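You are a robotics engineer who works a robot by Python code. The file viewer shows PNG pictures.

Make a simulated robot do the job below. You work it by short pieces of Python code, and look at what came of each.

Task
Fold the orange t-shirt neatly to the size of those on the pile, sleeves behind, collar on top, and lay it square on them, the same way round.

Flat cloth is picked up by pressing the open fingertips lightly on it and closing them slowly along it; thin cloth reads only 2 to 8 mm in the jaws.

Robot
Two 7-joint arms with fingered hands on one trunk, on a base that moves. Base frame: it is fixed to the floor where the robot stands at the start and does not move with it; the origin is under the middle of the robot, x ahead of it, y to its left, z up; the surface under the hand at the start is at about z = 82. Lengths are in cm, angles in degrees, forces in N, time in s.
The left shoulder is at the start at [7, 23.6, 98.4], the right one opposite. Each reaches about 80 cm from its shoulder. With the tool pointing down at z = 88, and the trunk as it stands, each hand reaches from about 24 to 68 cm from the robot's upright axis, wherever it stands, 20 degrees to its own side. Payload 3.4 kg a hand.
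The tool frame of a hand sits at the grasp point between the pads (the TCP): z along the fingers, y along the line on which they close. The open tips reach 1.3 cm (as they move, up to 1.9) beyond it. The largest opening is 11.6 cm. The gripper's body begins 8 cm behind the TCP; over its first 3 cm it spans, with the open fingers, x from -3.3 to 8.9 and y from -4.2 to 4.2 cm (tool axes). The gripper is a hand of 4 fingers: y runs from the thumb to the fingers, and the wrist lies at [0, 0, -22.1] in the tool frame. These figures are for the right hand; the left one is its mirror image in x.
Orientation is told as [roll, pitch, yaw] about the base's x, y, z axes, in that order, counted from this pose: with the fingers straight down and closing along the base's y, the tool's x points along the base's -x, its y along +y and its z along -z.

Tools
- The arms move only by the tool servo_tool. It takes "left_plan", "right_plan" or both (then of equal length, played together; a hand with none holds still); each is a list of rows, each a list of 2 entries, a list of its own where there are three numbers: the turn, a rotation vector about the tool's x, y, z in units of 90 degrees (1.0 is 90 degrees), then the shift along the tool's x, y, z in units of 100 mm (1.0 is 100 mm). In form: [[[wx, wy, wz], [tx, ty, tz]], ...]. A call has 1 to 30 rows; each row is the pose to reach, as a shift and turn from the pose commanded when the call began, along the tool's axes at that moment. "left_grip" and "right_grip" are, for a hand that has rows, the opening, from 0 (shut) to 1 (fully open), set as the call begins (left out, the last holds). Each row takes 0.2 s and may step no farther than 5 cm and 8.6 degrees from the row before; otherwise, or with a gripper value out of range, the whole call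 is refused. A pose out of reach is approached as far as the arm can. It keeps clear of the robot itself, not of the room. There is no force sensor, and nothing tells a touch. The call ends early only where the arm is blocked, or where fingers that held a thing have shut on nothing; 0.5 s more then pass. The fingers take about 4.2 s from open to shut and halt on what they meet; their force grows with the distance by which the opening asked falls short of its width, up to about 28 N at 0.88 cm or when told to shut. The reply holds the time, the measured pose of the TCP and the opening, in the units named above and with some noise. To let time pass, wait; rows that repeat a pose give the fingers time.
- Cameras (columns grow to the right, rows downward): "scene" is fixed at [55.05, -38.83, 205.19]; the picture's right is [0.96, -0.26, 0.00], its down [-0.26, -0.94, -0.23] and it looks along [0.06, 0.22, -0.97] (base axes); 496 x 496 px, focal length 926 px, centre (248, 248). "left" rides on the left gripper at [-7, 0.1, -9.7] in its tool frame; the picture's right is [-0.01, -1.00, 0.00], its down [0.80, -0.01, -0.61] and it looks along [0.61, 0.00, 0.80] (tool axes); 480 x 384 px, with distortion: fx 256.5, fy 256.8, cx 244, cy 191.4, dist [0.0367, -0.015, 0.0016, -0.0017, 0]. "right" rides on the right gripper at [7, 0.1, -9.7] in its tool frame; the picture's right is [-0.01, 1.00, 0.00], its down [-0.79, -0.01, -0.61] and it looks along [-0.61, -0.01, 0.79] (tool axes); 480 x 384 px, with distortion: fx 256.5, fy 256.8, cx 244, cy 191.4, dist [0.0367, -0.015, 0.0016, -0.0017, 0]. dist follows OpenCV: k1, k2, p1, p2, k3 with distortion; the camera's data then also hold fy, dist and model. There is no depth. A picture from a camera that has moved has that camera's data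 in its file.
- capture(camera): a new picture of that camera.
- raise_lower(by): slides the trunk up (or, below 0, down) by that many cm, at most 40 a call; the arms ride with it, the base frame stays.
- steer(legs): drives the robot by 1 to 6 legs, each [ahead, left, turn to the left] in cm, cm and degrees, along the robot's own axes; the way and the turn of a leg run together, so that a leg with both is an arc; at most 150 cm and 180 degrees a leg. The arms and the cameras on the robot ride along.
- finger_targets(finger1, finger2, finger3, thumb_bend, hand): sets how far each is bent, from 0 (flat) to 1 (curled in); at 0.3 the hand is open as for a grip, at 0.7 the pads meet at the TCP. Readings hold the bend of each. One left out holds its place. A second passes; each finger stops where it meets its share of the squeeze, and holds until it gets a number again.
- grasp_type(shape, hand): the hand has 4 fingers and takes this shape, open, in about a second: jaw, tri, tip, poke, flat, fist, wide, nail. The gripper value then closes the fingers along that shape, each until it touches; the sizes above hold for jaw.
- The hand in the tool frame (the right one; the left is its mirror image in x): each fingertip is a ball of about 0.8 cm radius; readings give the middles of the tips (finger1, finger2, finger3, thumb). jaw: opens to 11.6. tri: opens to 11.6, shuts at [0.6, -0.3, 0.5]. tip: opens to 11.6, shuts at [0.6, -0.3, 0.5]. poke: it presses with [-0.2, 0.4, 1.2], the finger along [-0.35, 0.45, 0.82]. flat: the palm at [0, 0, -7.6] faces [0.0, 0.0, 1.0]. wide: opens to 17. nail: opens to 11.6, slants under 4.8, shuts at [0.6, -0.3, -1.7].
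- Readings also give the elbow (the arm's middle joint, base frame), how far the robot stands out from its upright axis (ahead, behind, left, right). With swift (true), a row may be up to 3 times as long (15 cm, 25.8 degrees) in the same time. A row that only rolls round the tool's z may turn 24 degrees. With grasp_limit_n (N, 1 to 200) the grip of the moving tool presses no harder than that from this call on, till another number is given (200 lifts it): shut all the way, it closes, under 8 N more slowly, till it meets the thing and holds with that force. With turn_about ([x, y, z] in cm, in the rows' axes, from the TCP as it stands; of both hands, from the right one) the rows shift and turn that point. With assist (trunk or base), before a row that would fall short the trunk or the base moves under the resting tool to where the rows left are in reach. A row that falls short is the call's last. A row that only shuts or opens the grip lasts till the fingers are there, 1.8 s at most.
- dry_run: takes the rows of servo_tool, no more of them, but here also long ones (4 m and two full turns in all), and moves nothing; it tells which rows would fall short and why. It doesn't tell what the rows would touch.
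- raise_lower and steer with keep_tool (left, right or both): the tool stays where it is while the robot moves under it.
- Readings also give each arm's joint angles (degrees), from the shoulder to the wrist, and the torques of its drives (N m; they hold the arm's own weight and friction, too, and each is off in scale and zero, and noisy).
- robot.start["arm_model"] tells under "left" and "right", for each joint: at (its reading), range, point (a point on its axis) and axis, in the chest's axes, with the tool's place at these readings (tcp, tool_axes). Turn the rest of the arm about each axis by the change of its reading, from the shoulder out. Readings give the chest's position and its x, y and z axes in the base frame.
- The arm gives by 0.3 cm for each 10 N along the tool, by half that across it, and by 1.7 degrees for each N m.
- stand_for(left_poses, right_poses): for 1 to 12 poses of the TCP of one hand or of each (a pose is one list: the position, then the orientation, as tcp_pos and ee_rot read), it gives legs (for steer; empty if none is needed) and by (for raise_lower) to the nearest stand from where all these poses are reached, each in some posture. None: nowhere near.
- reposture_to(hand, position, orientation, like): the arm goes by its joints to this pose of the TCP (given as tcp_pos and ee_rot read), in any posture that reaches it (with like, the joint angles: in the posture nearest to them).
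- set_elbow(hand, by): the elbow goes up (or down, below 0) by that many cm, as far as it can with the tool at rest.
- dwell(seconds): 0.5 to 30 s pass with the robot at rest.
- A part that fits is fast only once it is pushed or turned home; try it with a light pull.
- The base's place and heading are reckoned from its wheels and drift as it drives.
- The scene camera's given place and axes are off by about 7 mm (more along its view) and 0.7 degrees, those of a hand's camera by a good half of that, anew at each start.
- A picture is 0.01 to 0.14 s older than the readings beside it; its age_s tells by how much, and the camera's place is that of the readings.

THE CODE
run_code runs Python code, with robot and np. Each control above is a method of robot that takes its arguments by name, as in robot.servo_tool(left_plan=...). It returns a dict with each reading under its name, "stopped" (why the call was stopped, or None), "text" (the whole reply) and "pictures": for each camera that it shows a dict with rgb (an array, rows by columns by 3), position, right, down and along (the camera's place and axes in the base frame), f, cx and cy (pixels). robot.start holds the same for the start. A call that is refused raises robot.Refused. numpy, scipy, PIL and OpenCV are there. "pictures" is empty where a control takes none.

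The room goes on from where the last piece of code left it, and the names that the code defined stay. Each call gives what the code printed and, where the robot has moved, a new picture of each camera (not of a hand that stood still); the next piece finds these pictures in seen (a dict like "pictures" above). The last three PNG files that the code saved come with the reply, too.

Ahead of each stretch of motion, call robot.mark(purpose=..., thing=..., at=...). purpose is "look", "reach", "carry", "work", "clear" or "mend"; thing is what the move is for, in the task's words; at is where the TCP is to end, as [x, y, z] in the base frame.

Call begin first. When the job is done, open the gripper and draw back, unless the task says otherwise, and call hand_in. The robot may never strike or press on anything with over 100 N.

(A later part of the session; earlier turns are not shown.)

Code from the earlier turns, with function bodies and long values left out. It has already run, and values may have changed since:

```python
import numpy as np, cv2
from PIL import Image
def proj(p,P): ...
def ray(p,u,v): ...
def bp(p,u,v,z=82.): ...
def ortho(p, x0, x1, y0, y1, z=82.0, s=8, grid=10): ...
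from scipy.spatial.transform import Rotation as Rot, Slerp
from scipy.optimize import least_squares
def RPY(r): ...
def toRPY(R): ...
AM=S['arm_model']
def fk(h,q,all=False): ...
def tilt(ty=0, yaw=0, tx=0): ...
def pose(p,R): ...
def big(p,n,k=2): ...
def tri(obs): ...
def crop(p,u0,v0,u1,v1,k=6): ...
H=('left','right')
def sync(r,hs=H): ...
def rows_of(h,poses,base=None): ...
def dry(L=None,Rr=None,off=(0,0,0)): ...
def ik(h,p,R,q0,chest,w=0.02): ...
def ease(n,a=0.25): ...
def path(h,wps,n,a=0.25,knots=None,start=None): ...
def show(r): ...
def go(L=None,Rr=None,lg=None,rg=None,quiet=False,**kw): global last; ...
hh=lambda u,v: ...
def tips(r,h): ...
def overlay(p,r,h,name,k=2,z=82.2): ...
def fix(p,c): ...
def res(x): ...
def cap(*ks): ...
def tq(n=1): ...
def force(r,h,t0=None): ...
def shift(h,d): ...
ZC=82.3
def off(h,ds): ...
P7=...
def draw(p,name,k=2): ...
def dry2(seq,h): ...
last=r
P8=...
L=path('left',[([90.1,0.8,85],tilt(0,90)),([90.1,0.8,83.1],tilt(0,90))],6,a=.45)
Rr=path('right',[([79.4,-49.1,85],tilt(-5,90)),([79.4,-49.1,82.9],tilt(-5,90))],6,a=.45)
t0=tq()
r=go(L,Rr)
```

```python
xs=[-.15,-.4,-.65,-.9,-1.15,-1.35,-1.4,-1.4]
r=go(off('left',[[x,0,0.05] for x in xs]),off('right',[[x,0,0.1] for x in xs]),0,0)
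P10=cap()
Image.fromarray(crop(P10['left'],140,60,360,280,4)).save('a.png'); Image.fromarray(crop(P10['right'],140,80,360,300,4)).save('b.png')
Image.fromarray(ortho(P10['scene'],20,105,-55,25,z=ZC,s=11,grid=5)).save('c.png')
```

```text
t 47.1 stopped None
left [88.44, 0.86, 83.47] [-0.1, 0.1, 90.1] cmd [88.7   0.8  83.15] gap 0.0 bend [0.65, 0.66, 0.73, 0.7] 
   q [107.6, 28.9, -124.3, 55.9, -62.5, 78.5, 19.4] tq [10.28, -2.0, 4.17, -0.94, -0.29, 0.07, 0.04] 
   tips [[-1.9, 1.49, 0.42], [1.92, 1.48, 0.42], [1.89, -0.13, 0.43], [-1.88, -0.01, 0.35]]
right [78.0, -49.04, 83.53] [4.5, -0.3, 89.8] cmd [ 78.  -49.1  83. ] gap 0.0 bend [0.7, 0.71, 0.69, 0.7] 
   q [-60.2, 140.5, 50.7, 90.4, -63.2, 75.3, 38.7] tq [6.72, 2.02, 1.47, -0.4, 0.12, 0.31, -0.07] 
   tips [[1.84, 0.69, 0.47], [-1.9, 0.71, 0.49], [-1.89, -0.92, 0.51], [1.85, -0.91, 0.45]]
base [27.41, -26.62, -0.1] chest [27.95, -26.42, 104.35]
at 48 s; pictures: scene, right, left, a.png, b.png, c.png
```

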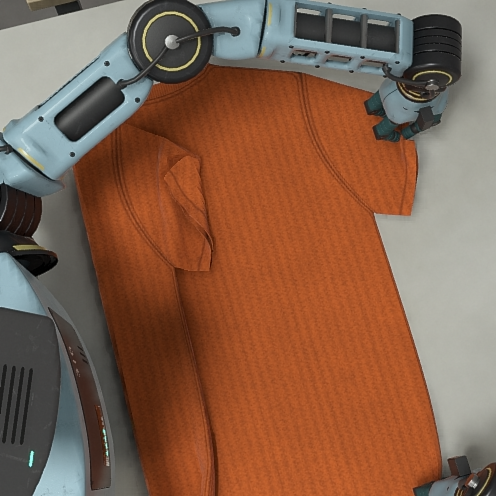

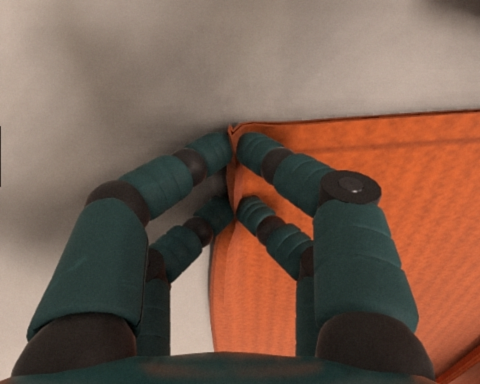

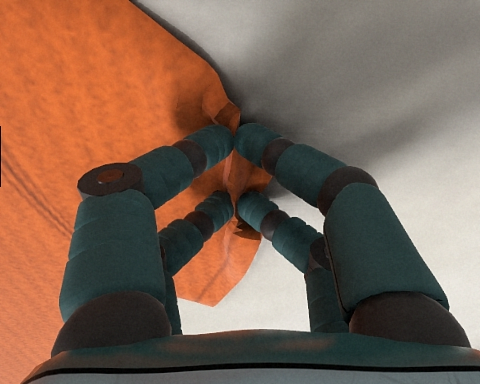

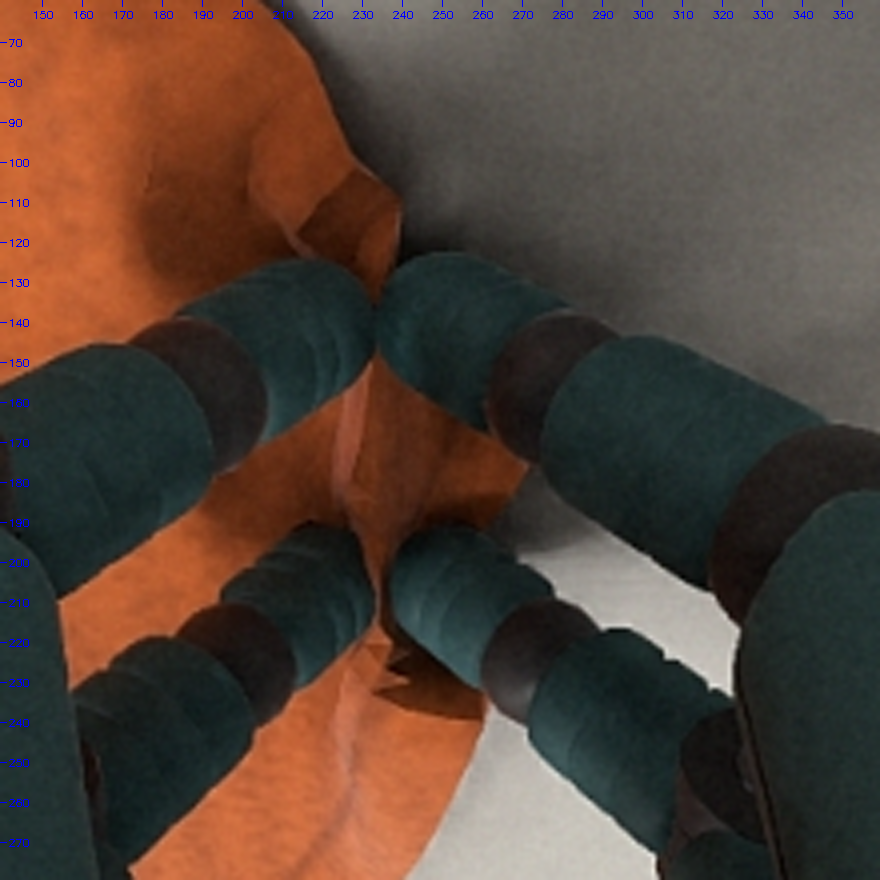

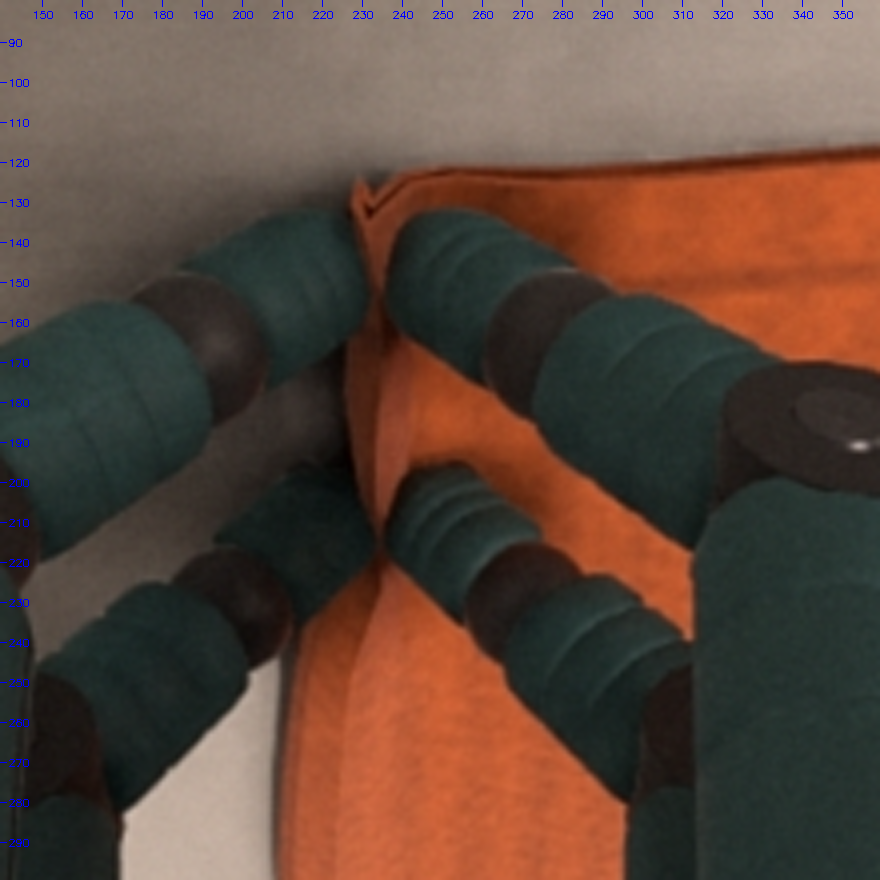

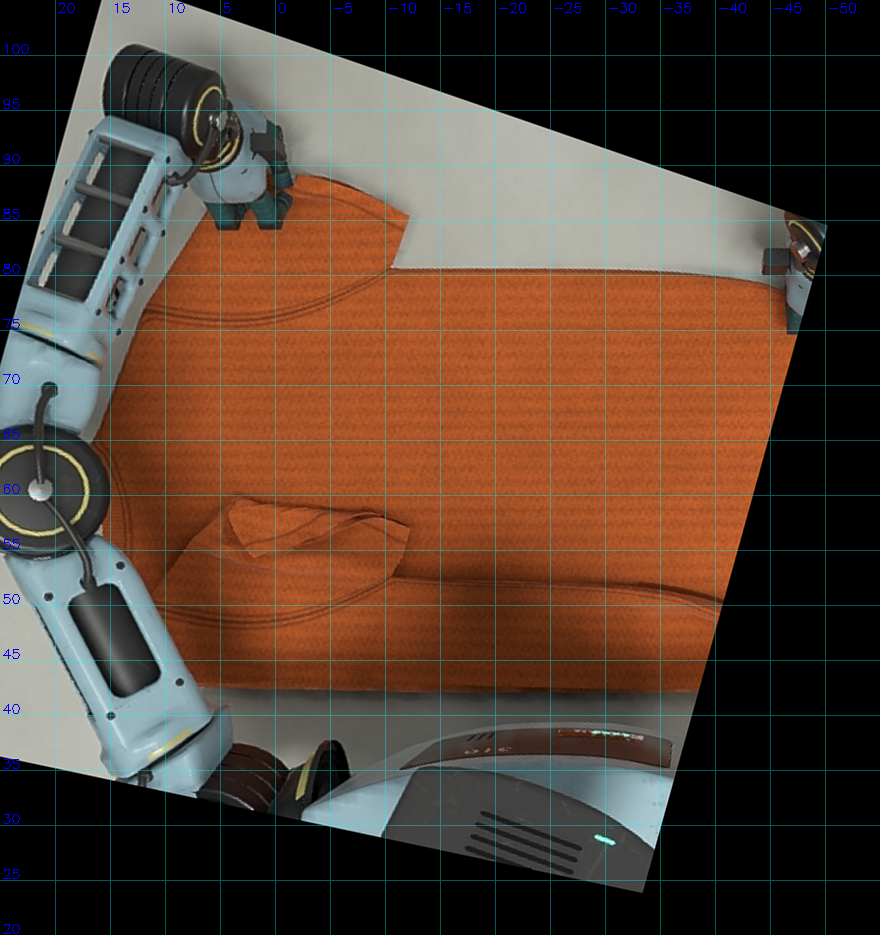

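```python
L=path('left',[([87.3,0.8,85.8],tilt(3,90)),([80.5,0.6,94],tilt(18,90))],10,a=.3,knots=[0,.25,1])
Rr=path('right',[([77.0,-49.1,85],tilt(0,90)),([70.7,-48.9,89.5],tilt(20,90))],10,a=.3,knots=[0,.25,1])
robot.mark(purpose="work",thing="far side and sleeve of the orange t-shirt",at=[53,0.8,86])
r=go(L,Rr)
```

```text
t 50.7 stopped None
left [80.33, 0.61, 94.05] [-18.2, 0.1, 90.2] cmd [80.5  0.6 94. ] gap 0.0 bend [0.65, 0.66, 0.73, 0.7] 
   q [134.9, 54.9, -126.1, 104.0, -78.3, 73.3, 42.7] tq [8.62, -4.46, 6.98, -1.2, -0.4, -0.26, 0.05] 
   tips [[-1.9, 1.49, 0.42], [1.89, 1.41, 0.35], [1.89, -0.13, 0.43], [-1.88, -0.01, 0.35]]
right [70.63, -48.9, 89.55] [-20.1, -0.1, 89.8] cmd [ 70.7 -48.9  89.5] gap 0.0 bend [0.71, 0.71, 0.69, 0.7] 
   q [-35.5, 117.7, 45.1, 132.5, -87.8, 69.7, 64.1] tq [7.4, 3.97, 4.48, -2.49, -0.24, 0.1, -0.13] 
   tips [[1.84, 0.69, 0.47], [-1.9, 0.71, 0.49], [-1.89, -0.92, 0.51], [1.85, -0.91, 0.45]]
base [27.41, -26.61, -0.1] chest [28.01, -26.42, 104.33]
at 51 s; pictures: scene, right, left
```

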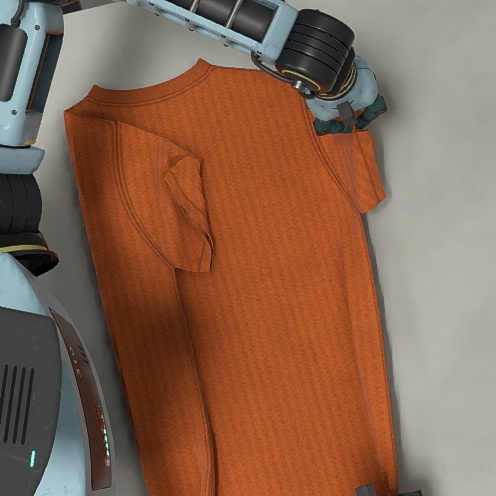

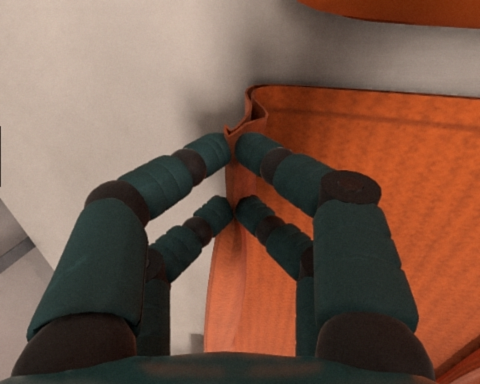

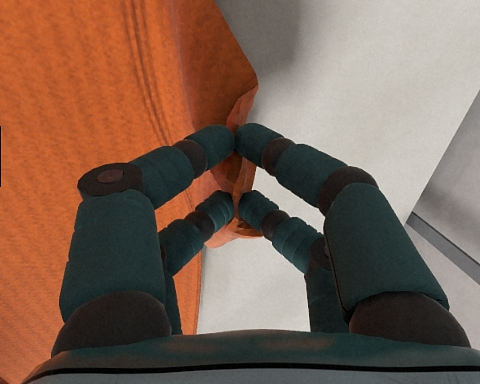

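```python
r=robot.steer(legs=[[-20,0,0]],keep_tool='right'); last=r; print(r['text'].split('clock')[0]); show(r); sync(r)
P11=cap()
Image.fromarray(ortho(P11['scene'],20,105,-55,25,z=83,s=11,grid=5)).save('c.png')
```

```text
t 60.0 stopped None
left [60.56, 0.86, 94.03] [-18.2, 0.1, 90.5] cmd [80.5  0.6 94. ] gap 0.0 bend [0.66, 0.66, 0.73, 0.7] 
   q [135.0, 55.0, -126.1, 104.2, -78.4, 73.3, 42.8] tq [9.08, -4.03, 6.96, -1.15, -0.5, -0.26, 0.04] 
   tips [[-1.9, 1.49, 0.42], [1.86, 1.4, 0.31], [1.89, -0.13, 0.43], [-1.9, 0.02, 0.4]]
right [71.14, -48.49, 89.55] [-20.2, 0.0, 90.2] cmd [ 70.7 -48.9  89.5] gap 0.0 bend [0.71, 0.71, 0.69, 0.7] 
   q [-58.6, 146.3, 52.2, 78.9, -73.1, 61.5, 38.1] tq [12.87, 0.78, 4.49, -3.28, -0.25, -0.22, -0.12] 
   tips [[1.91, 0.74, 0.41], [-1.9, 0.71, 0.49], [-1.89, -0.92, 0.51], [1.85, -0.91, 0.45]]
base [7.97, -26.27, 0.4] chest [8.47, -26.48, 104.37]
at 62 s; pictures: scene, right, left, c.png
```

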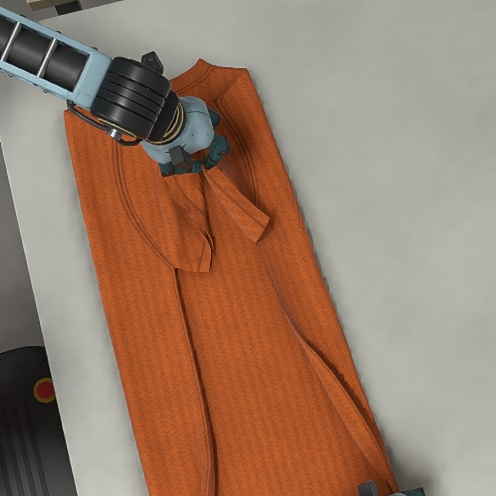

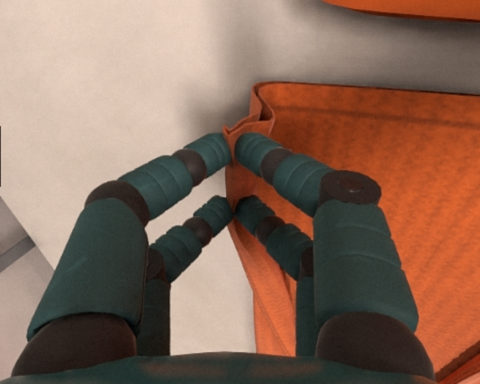

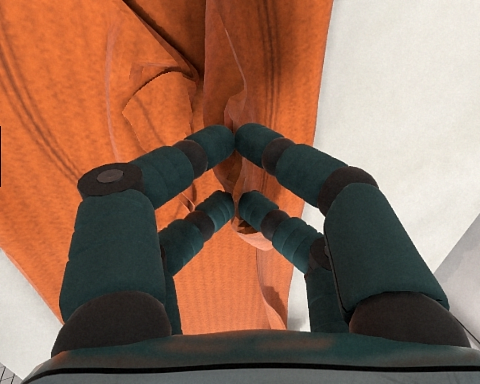

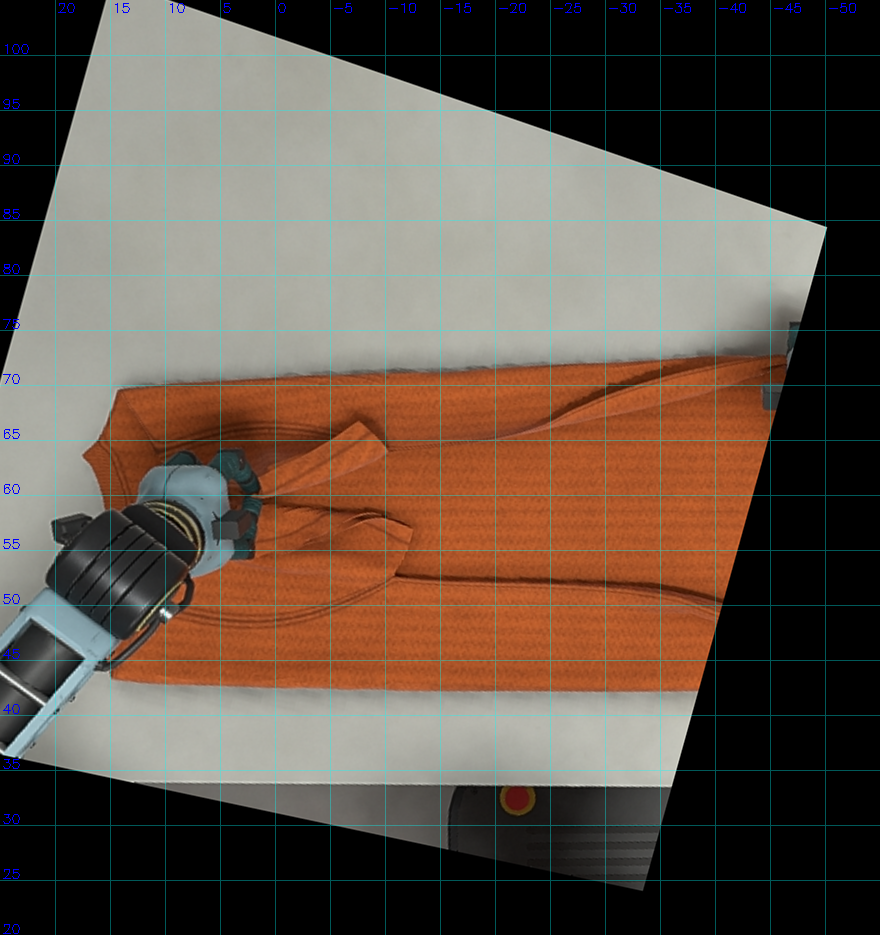

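```python
L=path('left',[([56.5,0.8,90.6],tilt(28,90)),([53.6,0.8,86.2],tilt(38,90))],11,a=.3,knots=[0,.5,1])
Rr=path('right',[([65.3,-48.8,88.8],tilt(33,90)),([61.9,-48.9,85.2],tilt(45,90))],11,a=.3,knots=[0,.55,1])
t=dry(L,Rr); print(t)
if t.startswith('every'):
    r=go(L,Rr)
    P12=cap()
    Image.fromarray(ortho(P12['scene'],20,105,-55,25,z=82.6,s=11,grid=5)).save('c.png')
    big(P12['right'],'b.png')
```

```text
every row is in reach
left fingertips at the last pose, as now bent (base frame): [[52.7, 2.7, 85.0], [52.8, -1.1, 85.1], [54.0, -1.1, 86.0], [54.0, 2.7, 85.8]]
right fingertips at the last pose, as now bent (base frame): [[61.7, -50.8, 84.4], [61.8, -47.0, 84.4], [62.9, -47.0, 85.5], [62.9, -50.7, 85.5]]
t 70.0 stopped None
left [53.64, 0.78, 86.25] [-37.6, 0.1, 90.1] cmd [53.6  0.8 86.2] gap 0.0 bend [0.66, 0.66, 0.73, 0.7] 
   q [123.1, 83.0, -125.0, 140.2, -122.6, 66.2, 64.0] tq [6.04, -4.51, 6.51, 1.18, -0.72, -0.37, -0.03] 
   tips [[-1.92, 1.49, 0.29], [1.89, 1.38, 0.32], [1.89, -0.13, 0.43], [-1.9, 0.02, 0.4]]
right [61.92, -48.87, 85.21] [-44.8, 0.1, 90.0] cmd [ 61.9 -48.9  85.2] gap 0.0 bend [0.71, 0.71, 0.69, 0.7] 
   q [-47.3, 126.4, 36.0, 127.1, -132.7, 50.2, 90.8] tq [9.64, 3.15, 4.7, -1.82, -0.5, 0.17, -0.09] 
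   tips [[1.94, 0.56, 0.35], [-1.9, 0.71, 0.49], [-1.88, -1.04, 0.38], [1.85, -0.91, 0.45]]
base [7.98, -26.27, 0.4] chest [8.39, -26.48, 104.33]
at 72 s; pictures: scene, right, left, c.png, b.png
```

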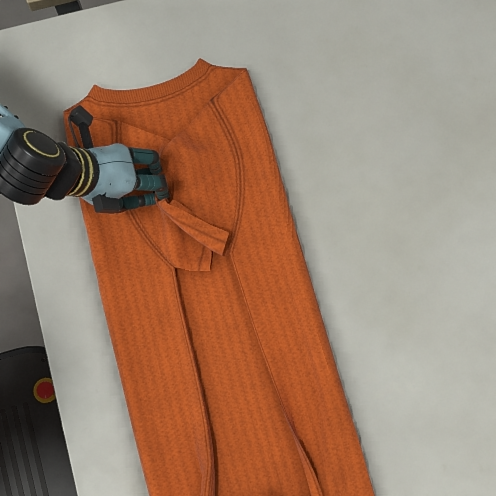

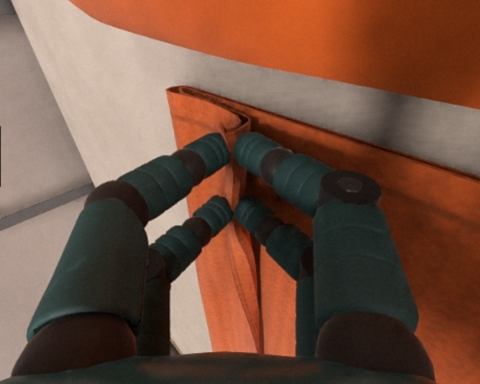

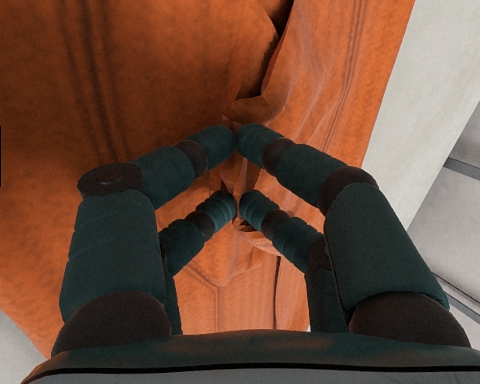

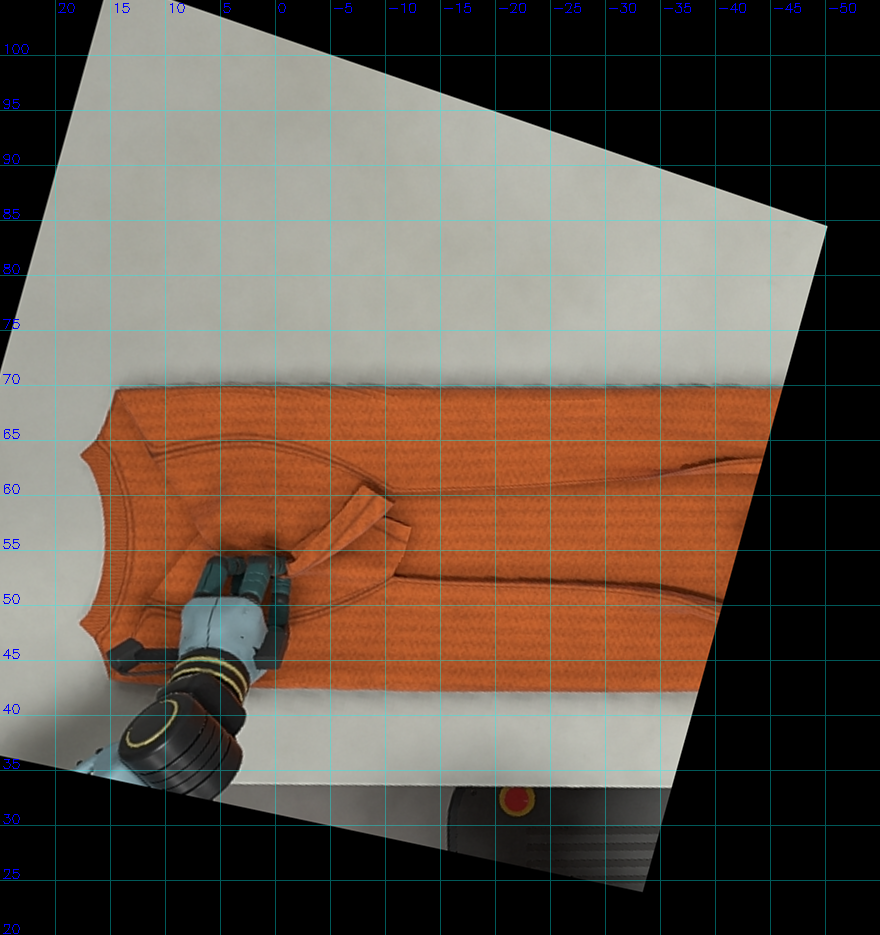

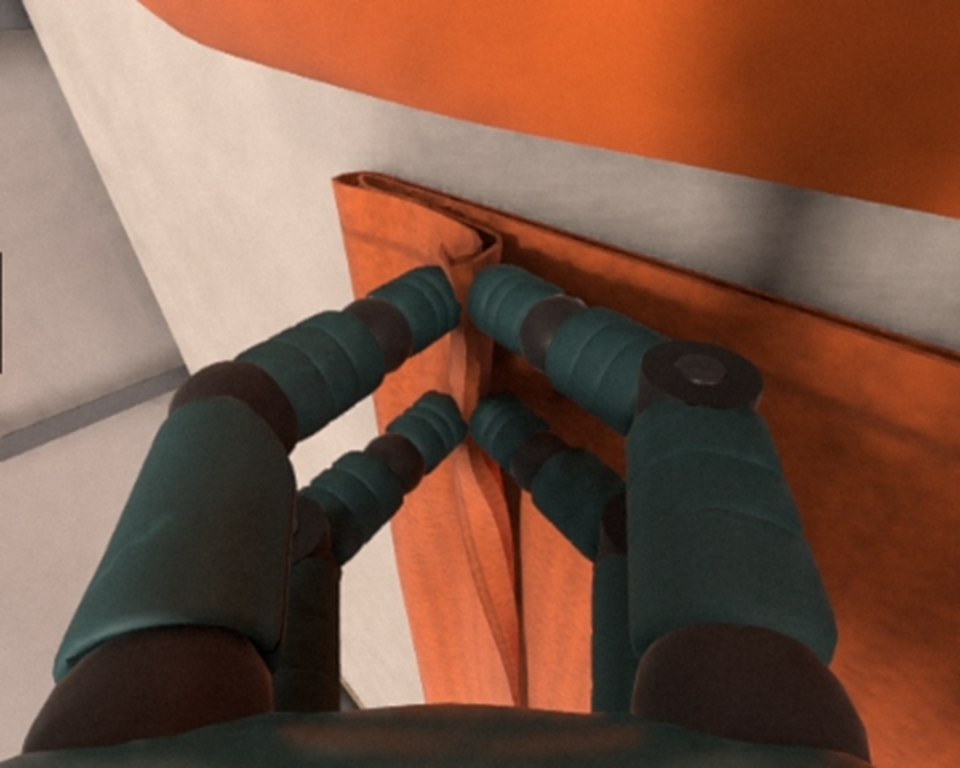

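```python
Lw=[([53.6,.8,86.1],36),([53.4,.8,85.9],31),([53.0,.8,85.6],25),([52.3,.8,85.3],18),([51.2,.8,85.05],11),([49.8,.8,84.95],5),([48.2,.8,84.9],2),([46.5,.8,84.9],0),([44.8,.8,85.0],0),([43.4,.8,85.8],0),([42.5,.6,87.5],0),([42.3,0,90],0),([42.3,-.5,91.5],0)]
Rw=[([61.9,-48.9,85.2],45),([61.8,-48.9,85.25],45),([61.5,-48.9,85.3],44),([61,-48.9,85.5],41),([60.2,-48.9,85.9],37),([59.2,-48.9,86.6],32),([58,-48.9,87.6],27),([56.7,-48.9,88.8],22),([55.4,-48.9,90],17),([54.2,-48.9,91.2],12),([53.2,-48.9,92.2],7),([52.5,-48.9,92.8],3),([52.2,-48.9,93],0)]
L=[(np.array(p),tilt(t,90)) for p,t in Lw]; Rr=[(np.array(p),tilt(t,90)) for p,t in Rw]
t=dry(L,Rr); print(t)
if t.startswith('every'):
    robot.mark(purpose="clear",thing="far side of the orange t-shirt",at=[42.3,-.5,91.5])
    r=go(L,Rr,3.0,3.6)
    P13=cap()
    Image.fromarray(ortho(P13['scene'],20,105,-55,25,z=82.6,s=11,grid=5)).save('c.png')
    big(P13['right'],'b.png'); big(P13['left'],'a.png')
```

```text
every row is in reach
left fingertips at the last pose, as now bent (base frame): [[41.0, 1.3, 91.2], [41.0, -2.5, 91.2], [42.5, -2.5, 91.1], [42.4, 1.3, 91.0]]
right fingertips at the last pose, as now bent (base frame): [[51.6, -50.8, 92.6], [51.6, -47.0, 92.5], [53.2, -47.0, 92.5], [53.1, -50.7, 92.5]]
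t 76.3 stopped None
left [42.35, -0.55, 91.54] [0.0, -0.3, 90.2] cmd [42.3 -0.5 91.5] gap 3.09 bend [0.6, 0.6, 0.6, 0.59] 
   q [129.0, 74.5, -110.8, 132.2, -71.6, 96.0, 56.4] tq [6.79, -4.78, 6.32, -0.8, -0.13, 0.1, 0.0] 
   tips [[-1.91, 2.32, 0.39], [1.87, 2.35, 0.53], [1.89, -2.26, 0.47], [-1.91, -2.28, 0.41]]
right [52.18, -48.91, 93.0] [0.1, 0.2, 90.0] cmd [ 52.2 -48.9  93. ] gap 3.65 bend [0.58, 0.58, 0.58, 0.57] 
   q [-36.6, 132.8, 45.2, 109.1, -58.6, 79.7, 45.5] tq [9.15, 3.31, 4.93, -3.12, 0.03, 0.2, -0.12] 
   tips [[1.9, 2.51, 0.52], [-1.91, 2.6, 0.48], [-1.86, -2.65, 0.49], [1.85, -2.65, 0.29]]
base [7.98, -26.27, 0.4] chest [8.41, -26.49, 104.33]
at 76 s; pictures: scene, right, left, c.png, b.png, a.png
```

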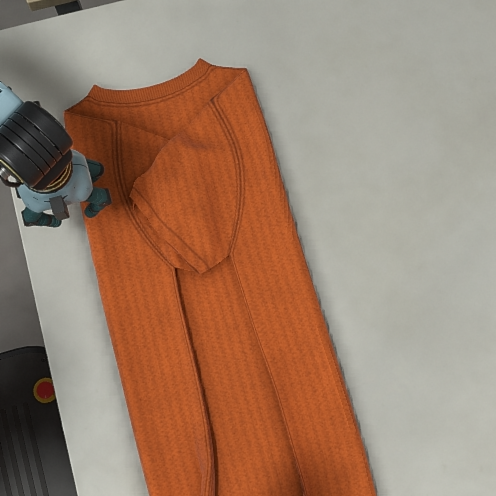

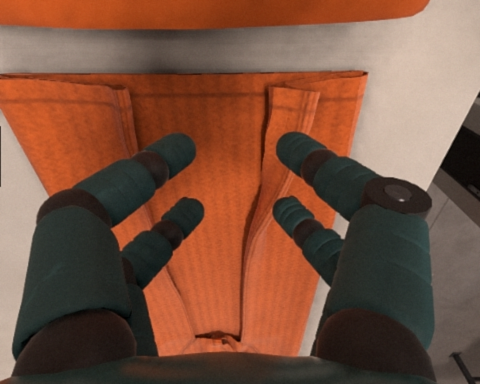

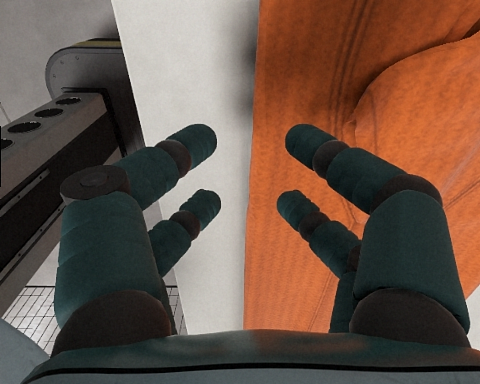

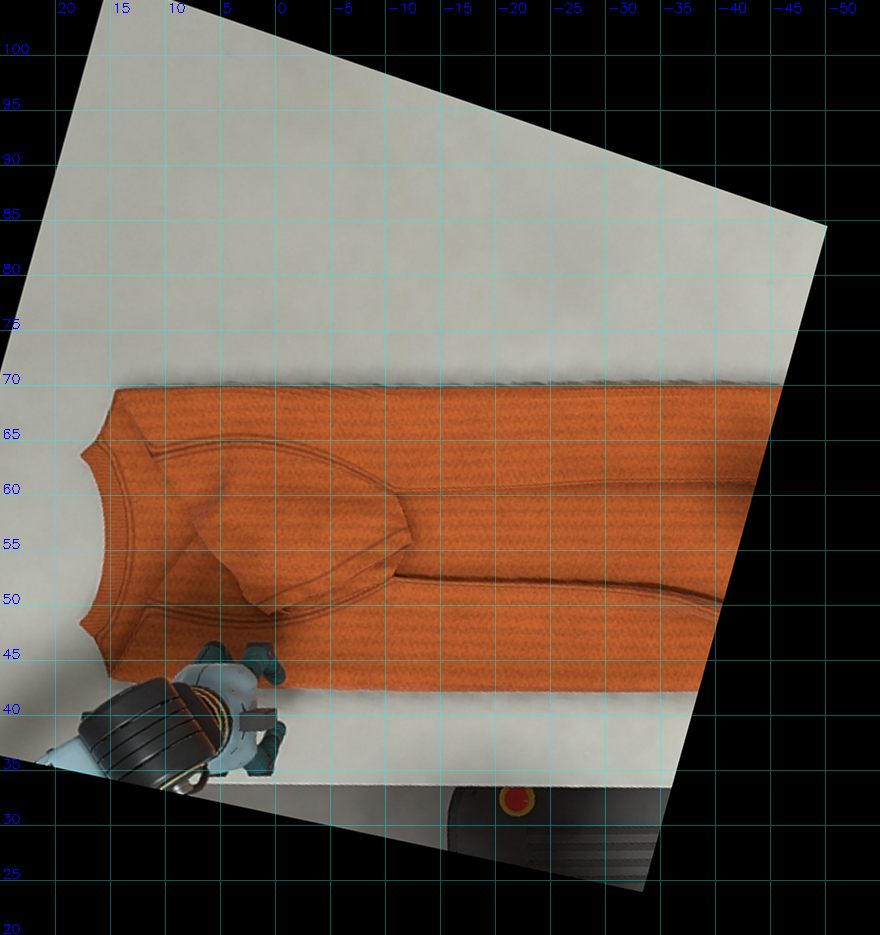

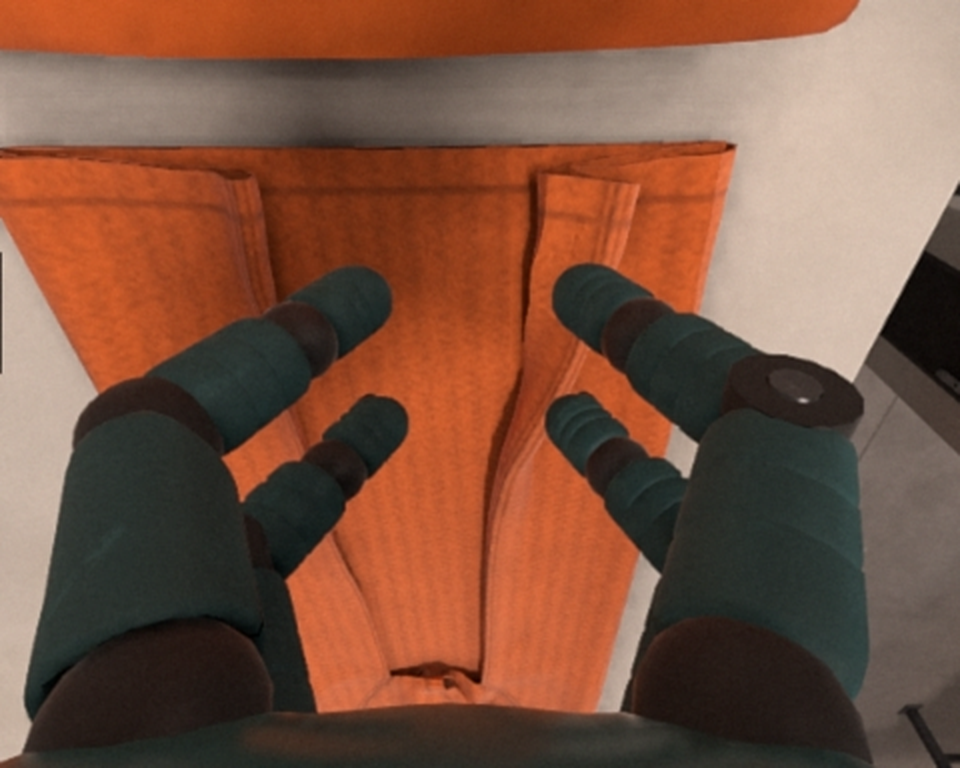

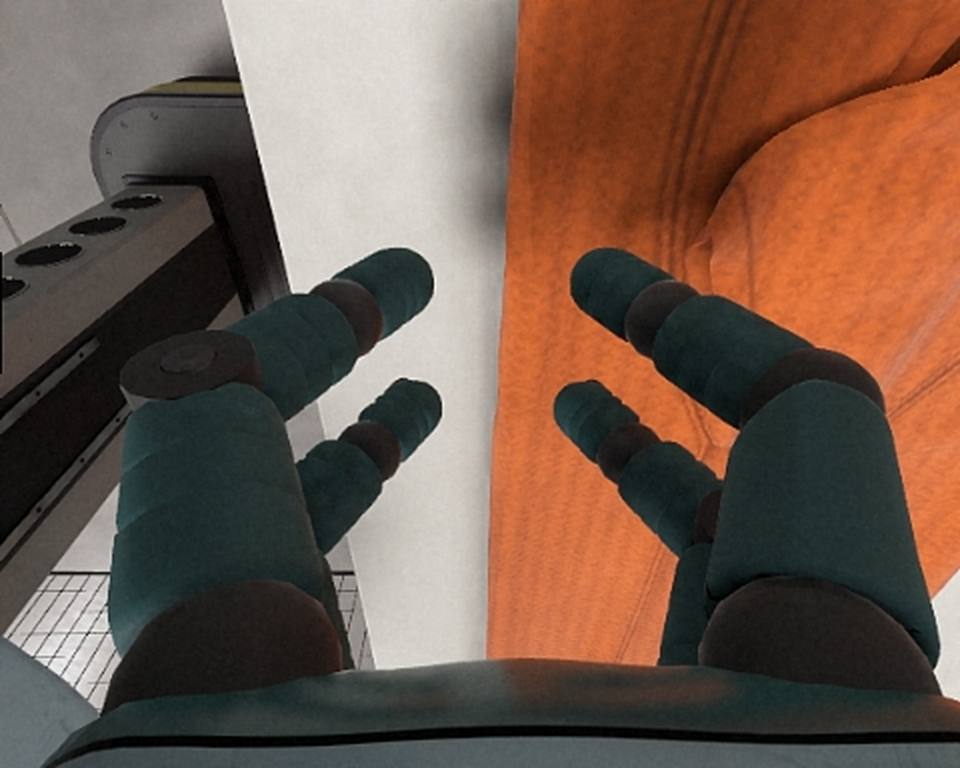

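```python
for n,(u,v) in dict(fold=(736,147),crest=(540,174),edge=(640,184),edge2=(620,260),far=(0,150),faredge=(256,178)).items(): print(n,bp(P13['right'],*hh(u,v),82.9).round(1))
Rr=path('right',[([47.2,-48.4,87.5],tilt(10,90)),([46.8,-48.3,85.2],tilt(12,90)),([47.6,-48.3,84.68],tilt(12,90)),([52,-48.3,84.7],tilt(12,90)),([56,-48.3,84.9],tilt(12,90)),([57.5,-48.3,87],tilt(8,90)),([56.5,-48.5,92],tilt(0,85))],21,a=.12,knots=[0,.19,.31,.39,.57,.73,.85,1])
t=dry(None,Rr); print(t)
if t.startswith('every'):
    robot.mark(purpose="mend",thing="turned-back near hem corner of the orange t-shirt",at=[56,-48.3,84.9])
    r=go(None,Rr)
    P14=cap()
    big(P14['right'],'b.png')
```

```text
fold [ 42.8 -51.6  82.9]
crest [ 49.8 -50.8  82.9]
edge [ 46.  -50.4  82.9]
edge2 [ 46.3 -47.4  82.9]
far [ 68.8 -51.7  82.9]
faredge [ 60.3 -50.7  82.9]
every row is in reach
right fingertips at the last pose, as now bent (base frame): [[53.7, -50.2, 91.5], [54.1, -46.4, 91.6], [59.2, -46.9, 91.5], [58.9, -50.6, 91.6]]
t 81.0 stopped None
left [42.35, -0.54, 91.54] [0.0, -0.2, 90.1] cmd [42.3 -0.5 91.5] gap 3.09 bend [0.6, 0.6, 0.6, 0.59] 
   q [128.9, 74.5, -110.9, 132.1, -71.6, 95.9, 56.4] tq [6.58, -4.46, 6.07, -0.38, -0.21, 0.0, 0.04] 
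   tips [[-1.91, 2.32, 0.39], [1.87, 2.35, 0.53], [1.89, -2.26, 0.47], [-1.91, -2.28, 0.41]]
right [56.5, -48.46, 91.98] [-0.1, -0.1, 85.0] cmd [ 56.5 -48.5  92. ] gap 3.65 bend [0.58, 0.58, 0.58, 0.57] 
   q [-44.2, 138.0, 47.7, 98.6, -58.8, 78.7, 46.6] tq [11.02, 2.81, 4.7, -3.24, 0.02, 0.19, -0.1] 
   tips [[1.9, 2.51, 0.52], [-1.91, 2.6, 0.48], [-1.86, -2.65, 0.49], [1.85, -2.65, 0.29]]
base [7.98, -26.27, 0.4] chest [8.41, -26.47, 104.35]
at 81 s; pictures: scene, right, b.png
```

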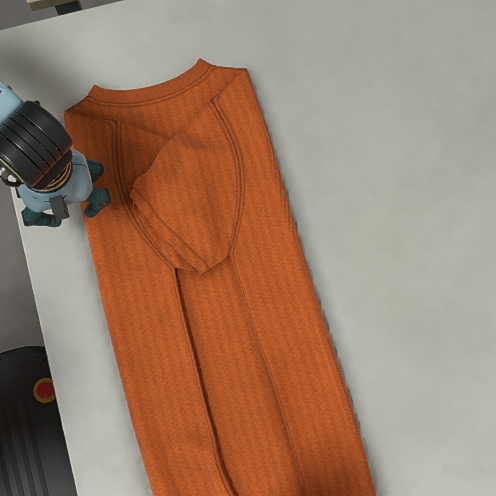

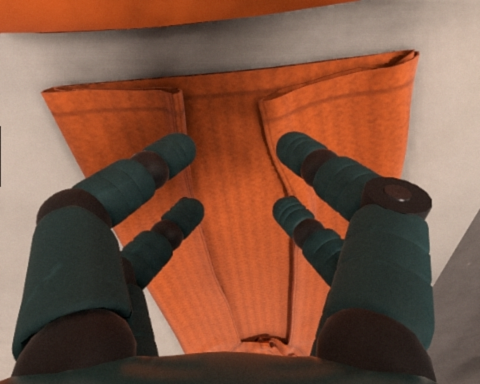

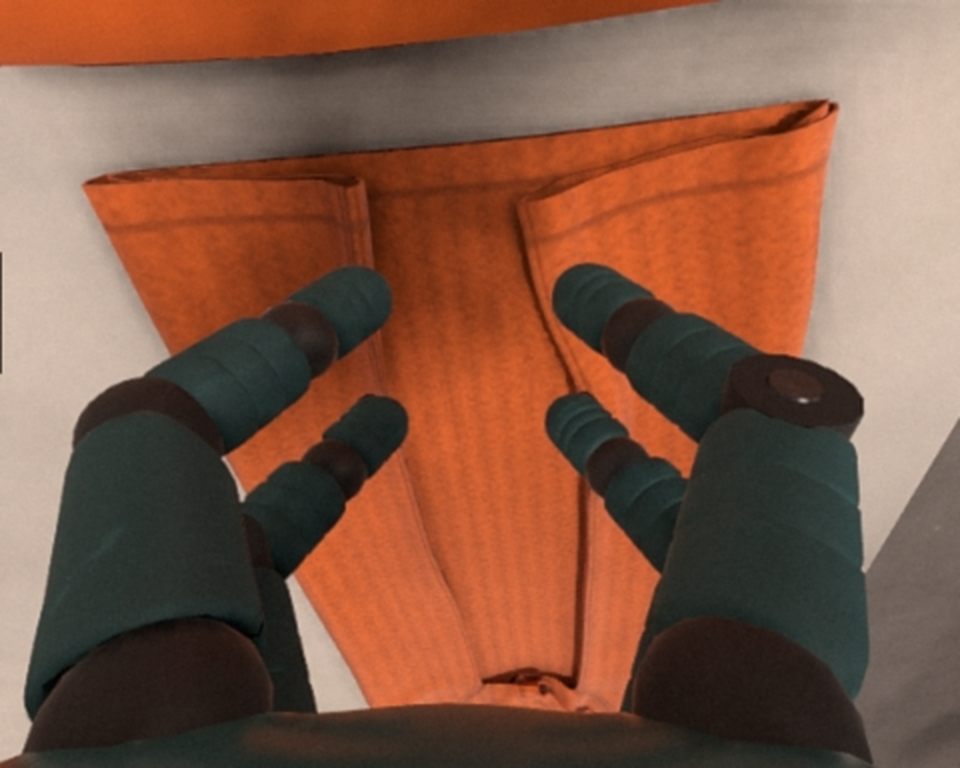

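```python
Image.fromarray(ortho(P14['right'],35,78,-58,-20,z=82.6,s=22,grid=5)).save('a.png')
# finger outline in tool frame (near row of fingers, plane x=1.9)
p=P14['right']; Rt=RPY(last['right_ee_rot']); Pt=np.array(last['right_tcp_pos'])
for n,(u,v) in dict(tip=(586,297),dip=(635,333),mid=(690,370),pip=(795,395),pipouter=(863,400),tip2=(358,298),dip2=(300,335),pip2=(145,420),pip2outer=(76,425)).items():
    o=Rt.T@(p['position']-Pt); d=Rt.T@ray(p,*hh(u,v)); print(n,(o+d*(1.9-o[0])/d[0]).round(1))
def Tb(x,y,th): return Rot.from_euler('z',th,degrees=True).as_matrix(),np.array([x,y,0.])
def virt(p,R,b):
    # pose seen from a base at b=(x,y,heading,rise) -> the same pose seen from the base as it stands
    Rv,tv=Tb(*b[:3]); Rc,tc=Tb(*last['robot x, y, heading'])
    return Rc@Rv.T@(np.array(p,float)-[0,0,b[3]]-tv)+tc, Rc@Rv.T@R
def dry3(Ls,Rs):
    t=dry([virt(*s) for s in Ls] if Ls else None,[virt(*s) for s in Rs] if Rs else None)
    return '\n'.join(l for l in t.split('\n') if 'fingertips' not in l)
XN,XF=46.0,66.6
for th,bx in ((-25,15),(-35,15),(-35,12)):
    b1=(bx,-36,th,0); b2=(bx,-62,th,0)
    seq=[(-49.5,90,0,b1),(-49.5,83.5,0,b1),(-50,95,0,b1),(-55,98,0,b1),(-81,98,0,b2),(-86,90,0,b2),(-86,98,0,b2)]
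    print(th,bx,dry3([([XF,y,z],tilt(0,0,t),b) for y,z,t,b in seq],[([XN,y,z],tilt(0,0,t),b) for y,z,t,b in seq]))
```

```text
tip [1.9 2.5 0.3]
dip [ 1.9  3.2 -1.2]
mid [ 1.9  3.9 -2.4]
pip [ 1.9  5.4 -3.2]
pipouter [ 1.9  6.4 -3.3]
tip2 [ 1.9 -2.5  0.4]
dip2 [ 1.9 -3.4 -1.1]
pip2 [ 1.9 -5.  -3.6]
pip2outer [ 1.9 -6.  -3.7]
-25 15 right hand would fall short: row 1, 2, 3, 4, 5, 6 (row 1: joint 1, 2 at its end (1 is at the shoulder); short by 9.3 cm and 20.0 degrees; another posture of the arm reaches the last pose; with assist the robot looks for a place from which the rows are in reach)
-35 15 right hand would fall short: row 1, 2, 3, 4, 5, 6, 7 (row 1: joint 1, 2 at its end (1 is at the shoulder); short by 16.3 cm and 24.0 degrees; another posture of the arm reaches the last pose; with assist the robot looks for a place from which the rows are in reach)
-35 12 right hand would fall short: row 1, 2, 3, 4, 5, 6, 7 (row 1: joint 1, 2 at its end (1 is at the shoulder); short by 18.5 cm and 27.0 degrees; another posture of the arm reaches the last pose; with assist the robot looks for a place from which the rows are in reach)
at 81 s; pictures: scene, a.png
```

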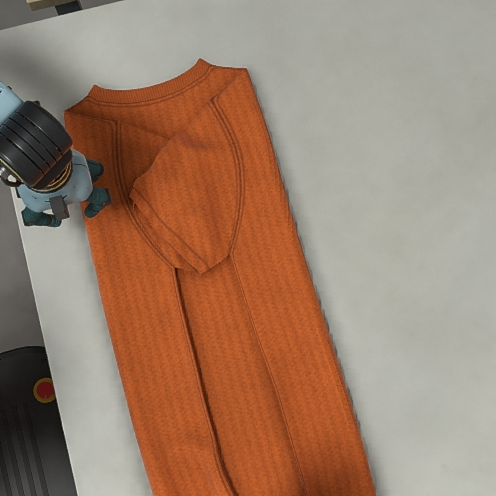

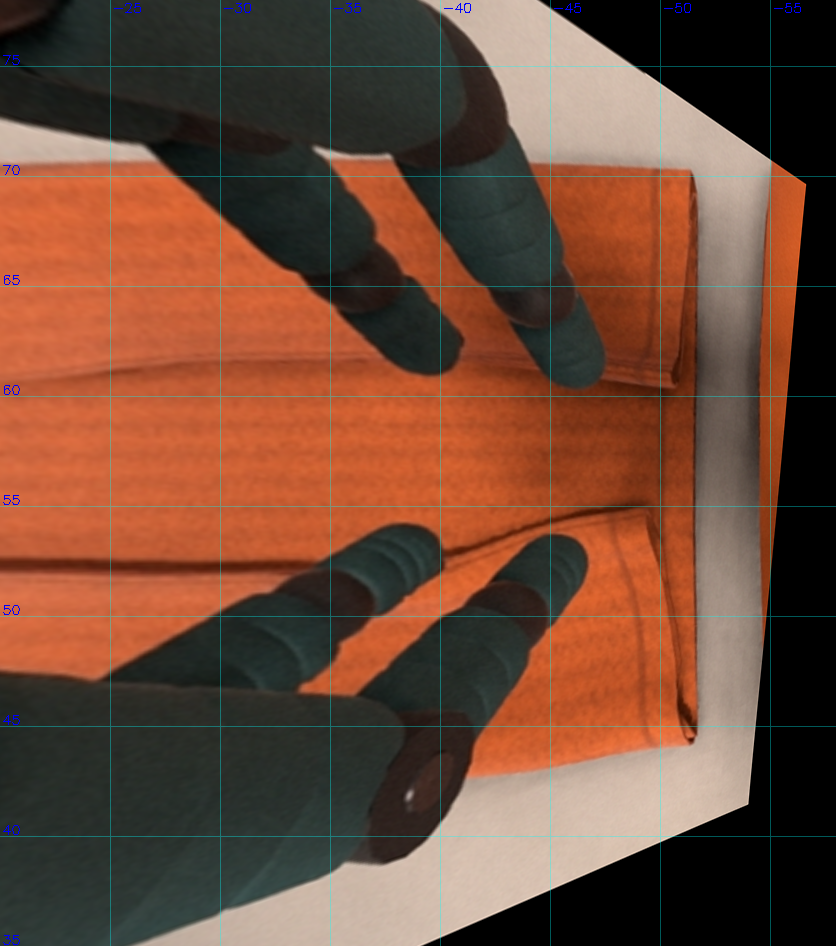

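```python
CH0=np.array([0.42,-0.2,104.35])
def local(p,R,b):
    Rv,tv=Tb(*b[:3]); return Rv.T@(np.array(p,float)-tv)-CH0-[0,0,b[3]], Rv.T@R
def ikm(h,p,R,q0,wm=0.03):
    rg=np.array(AM[h]['range']); mid=rg.mean(1); half=(rg[:,1]-rg[:,0])/2
    def f(q):
        P,RR=fk(h,q)
        return np.r_[P-p,Rot.from_matrix(RR@R.T).as_rotvec()*30,wm*10*((q-mid)/half)**3]
    s=least_squares(f,np.clip(q0,rg[:,0]+1,rg[:,1]-1),bounds=(rg[:,0],rg[:,1]),max_nfev=40)
    q=s.x; return q,np.linalg.norm(s.fun[:6]),np.min(np.minimum(q-rg[:,0],rg[:,1]-q))
def segd(a,b,c,d):
    A=np.linspace(a,b,12); B=np.linspace(c,d,12); return np.min(np.linalg.norm(A[:,None]-B[None],axis=2))
def check(name,pl,pr,Rl,Rr_,b):
    out=[];pts={}
    for h,p,R,q0 in (('left',pl,Rl,[120,45,-110,80,-60,90,50]),('right',pr,Rr_,[120,30,-110,80,-50,90,30])):
        q,e,m=ikm(h,*local(p,R,b),np.array(q0,float)); P,_,pp=fk(h,q,True); pts[h]=[pp[1],pp[3],pp[5],P]
        out.append(f'{h[0]} {q.round().astype(int).tolist()} e{e:.1f} m{m:.0f}')
    d=min(segd(pts['left'][i],pts['left'][i+1],pts['right'][j],pts['right'][j+1]) for i in range(3) for j in range(3))
    print(name,b,*out,f'gap{d:.0f}')
for th,bx,up in ((-40,13,8),(-40,13,14),(-45,11,10)):
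    check('A ',[69.3,-48,83.5],[45.3,-48,83.5],tilt(0,90),tilt(0,90),(bx,-38,th,up))
    check('A+',[69.3,-56,101],[45.3,-56,101],tilt(0,90,20),tilt(0,90,20),(bx,-38,th,up))
    check('B ',[68.3,-84,89.5],[44.3,-84,89.5],tilt(0,90),tilt(0,90),(bx,-60,th,up))
    check('C ',[65.5,-27,83.5],[46.5,-27,83.5],tilt(0,0),tilt(0,0),(bx,-25,th,up))
    check('C+',[65.5,-36,93.5],[46.5,-36,93.5],tilt(0,0,5),tilt(0,0,5),(bx,-25,th,up))
    check('D ',[65.5,-86,90.5],[46.5,-86,90.5],tilt(0,0,35),tilt(0,0,35),(bx,-71,th,up))
    check('D+',[65.5,-94,92],[46.5,-94,92],tilt(0,0,10),tilt(0,0,10),(bx,-71,th,up))
    print()
```

```text
A  (13, -38, -40, 8) l [84, 57, -94, 95, -94, 81, 78] e0.0 m34 r [88, -9, -100, 91, -92, 80, 60] e0.0 m14 gap23
A+ (13, -38, -40, 8) l [113, 19, -117, 56, -68, 106, 70] e0.0 m9 r [108, 15, -93, 95, -57, 78, 38] e0.0 m37 gap22
B  (13, -60, -40, 8) l [95, 29, -100, 68, -83, 85, 79] e0.0 m30 r [101, 14, -102, 101, -81, 79, 45] e0.0 m36 gap23
C  (13, -25, -40, 8) l [73, 75, -84, 115, -98, 83, -10] e0.0 m29 r [73, -23, -91, 78, -107, 92, 151] e0.1 m0 gap18
C+ (13, -25, -40, 8) l [106, 53, -104, 100, -81, 92, -4] e0.0 m23 r [110, -5, -100, 91, -67, 74, 142] e0.0 m18 gap19
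D  (13, -71, -40, 8) l [103, 17, -122, 64, -71, 106, -11] e0.0 m9 r [97, 15, -104, 94, -52, 59, 115] e0.0 m38 gap18
D+ (13, -71, -40, 8) l [102, 22, -108, 67, -76, 93, -8] e0.0 m22 r [106, 14, -105, 94, -66, 72, 125] e0.0 m37 gap19

A  (13, -38, -40, 14) l [74, 55, -91, 91, -100, 76, 78] e0.0 m39 r [76, -9, -102, 87, -103, 80, 59] e0.0 m14 gap23
A+ (13, -38, -40, 14) l [106, 21, -115, 60, -73, 102, 73] e0.0 m13 r [99, 16, -94, 98, -66, 75, 39] e0.0 m39 gap22
B  (13, -60, -40, 14) l [87, 28, -98, 67, -89, 81, 79] e0.0 m34 r [91, 14, -103, 100, -91, 77, 46] e0.0 m37 gap23
C  (13, -25, -40, 14) l [63, 72, -82, 111, -104, 76, -11] e0.0 m33 r [62, -23, -94, 74, -116, 90, 148] e0.0 m0 gap18
C+ (13, -25, -40, 14) l [95, 53, -101, 100, -89, 87, -3] e0.0 m28 r [97, -5, -100, 91, -80, 75, 145] e0.0 m18 gap19
D  (13, -71, -40, 14) l [94, 16, -119, 60, -78, 103, -10] e0.0 m12 r [84, 15, -100, 91, -65, 60, 116] e0.0 m38 gap18
D+ (13, -71, -40, 14) l [93, 22, -105, 66, -83, 89, -7] e0.0 m26 r [97, 13, -106, 94, -76, 70, 126] e0.0 m36 gap19

A  (11, -38, -45, 10) l [77, 65, -89, 95, -96, 80, 76] e0.0 m35 r [81, -17, -99, 79, -97, 82, 52] e0.0 m6 gap23
A+ (11, -38, -45, 10) l [112, 29, -117, 61, -72, 105, 71] e0.0 m10 r [105, 5, -93, 84, -58, 78, 32] e0.0 m28 gap22
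B  (11, -60, -45, 10) l [92, 37, -99, 71, -86, 84, 78] e0.0 m31 r [96, 4, -101, 89, -83, 79, 39] e0.0 m27 gap23
C  (11, -25, -45, 10) l [59, 82, -73, 114, -99, 79, -14] e0.0 m30 r [66, -23, -90, 77, -114, 91, 144] e3.0 m0 gap21
C+ (11, -25, -45, 10) l [100, 62, -101, 102, -86, 93, -6] e0.0 m22 r [101, -14, -97, 80, -74, 78, 137] e0.0 m9 gap19
D  (11, -71, -45, 10) l [101, 26, -121, 67, -75, 105, -10] e0.0 m10 r [87, 4, -97, 80, -59, 66, 112] e0.0 m27 gap18
D+ (11, -71, -45, 10) l [99, 32, -107, 71, -80, 92, -8] e0.0 m23 r [100, 3, -102, 82, -70, 75, 120] e0.0 m26 gap19
at 81 s; pictures: none, as the robot has not moved
```

```python
def leg_to(x,y,th):
    bx,by,bt=last['robot x, y, heading']; d=Tb(0,0,bt)[0].T@np.array([x-bx,y-by,0]); a=th-bt
    v=Tb(0,0,-a/2)[0]@d/(np.sinc(np.radians(a/2)/np.pi))
    return [float(v[0]),float(v[1]),float(a)]
robot.mark(purpose="reach",thing="hem corners of the orange t-shirt",at=[69.3,-48,84])
r=robot.raise_lower(by=8); last=r
lg=leg_to(13,-38,-40); print(lg)
r=robot.steer(legs=[lg]); last=r; sync(r); print(r['text'].split('clock')[0]); show(r)
P15=cap()
big(P15['right'],'a.png'); big(P15['left'],'b.png')
Image.fromarray(ortho(P15['right'],30,85,-105,-45,z=87.2,s=15,grid=5)).save('c.png')
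```

```text
[8.879423729905897, -9.532315022707712, -40.4]

t 85.1 stopped None
left [56.14, -39.97, 99.51] [0.0, -0.2, 50.7] cmd [ 56.14 -39.97  99.51] gap 3.09 bend [0.6, 0.6, 0.6, 0.59] 
   q [130.2, 74.2, -112.2, 132.0, -71.3, 95.7, 56.2] tq [6.58, -4.47, 5.98, -0.08, -0.17, 0.08, 0.08] 
   tips [[-1.91, 2.32, 0.39], [1.87, 2.35, 0.53], [1.89, -2.26, 0.47], [-1.91, -2.28, 0.41]]
right [36.53, -85.95, 99.97] [0.0, 0.0, 45.5] cmd [ 36.53 -85.95  99.97] gap 3.65 bend [0.58, 0.58, 0.58, 0.57] 
   q [-44.0, 138.1, 47.6, 98.6, -58.6, 78.8, 46.5] tq [11.44, 1.88, 4.72, -2.61, -0.04, 0.15, -0.07] 
   tips [[1.9, 2.51, 0.52], [-1.91, 2.6, 0.48], [-1.86, -2.65, 0.49], [1.85, -2.65, 0.29]]
base [13.01, -38.23, -39.0] chest [13.42, -38.41, 112.26]
at 85 s; pictures: scene, right, left, a.png, b.png, c.png
```

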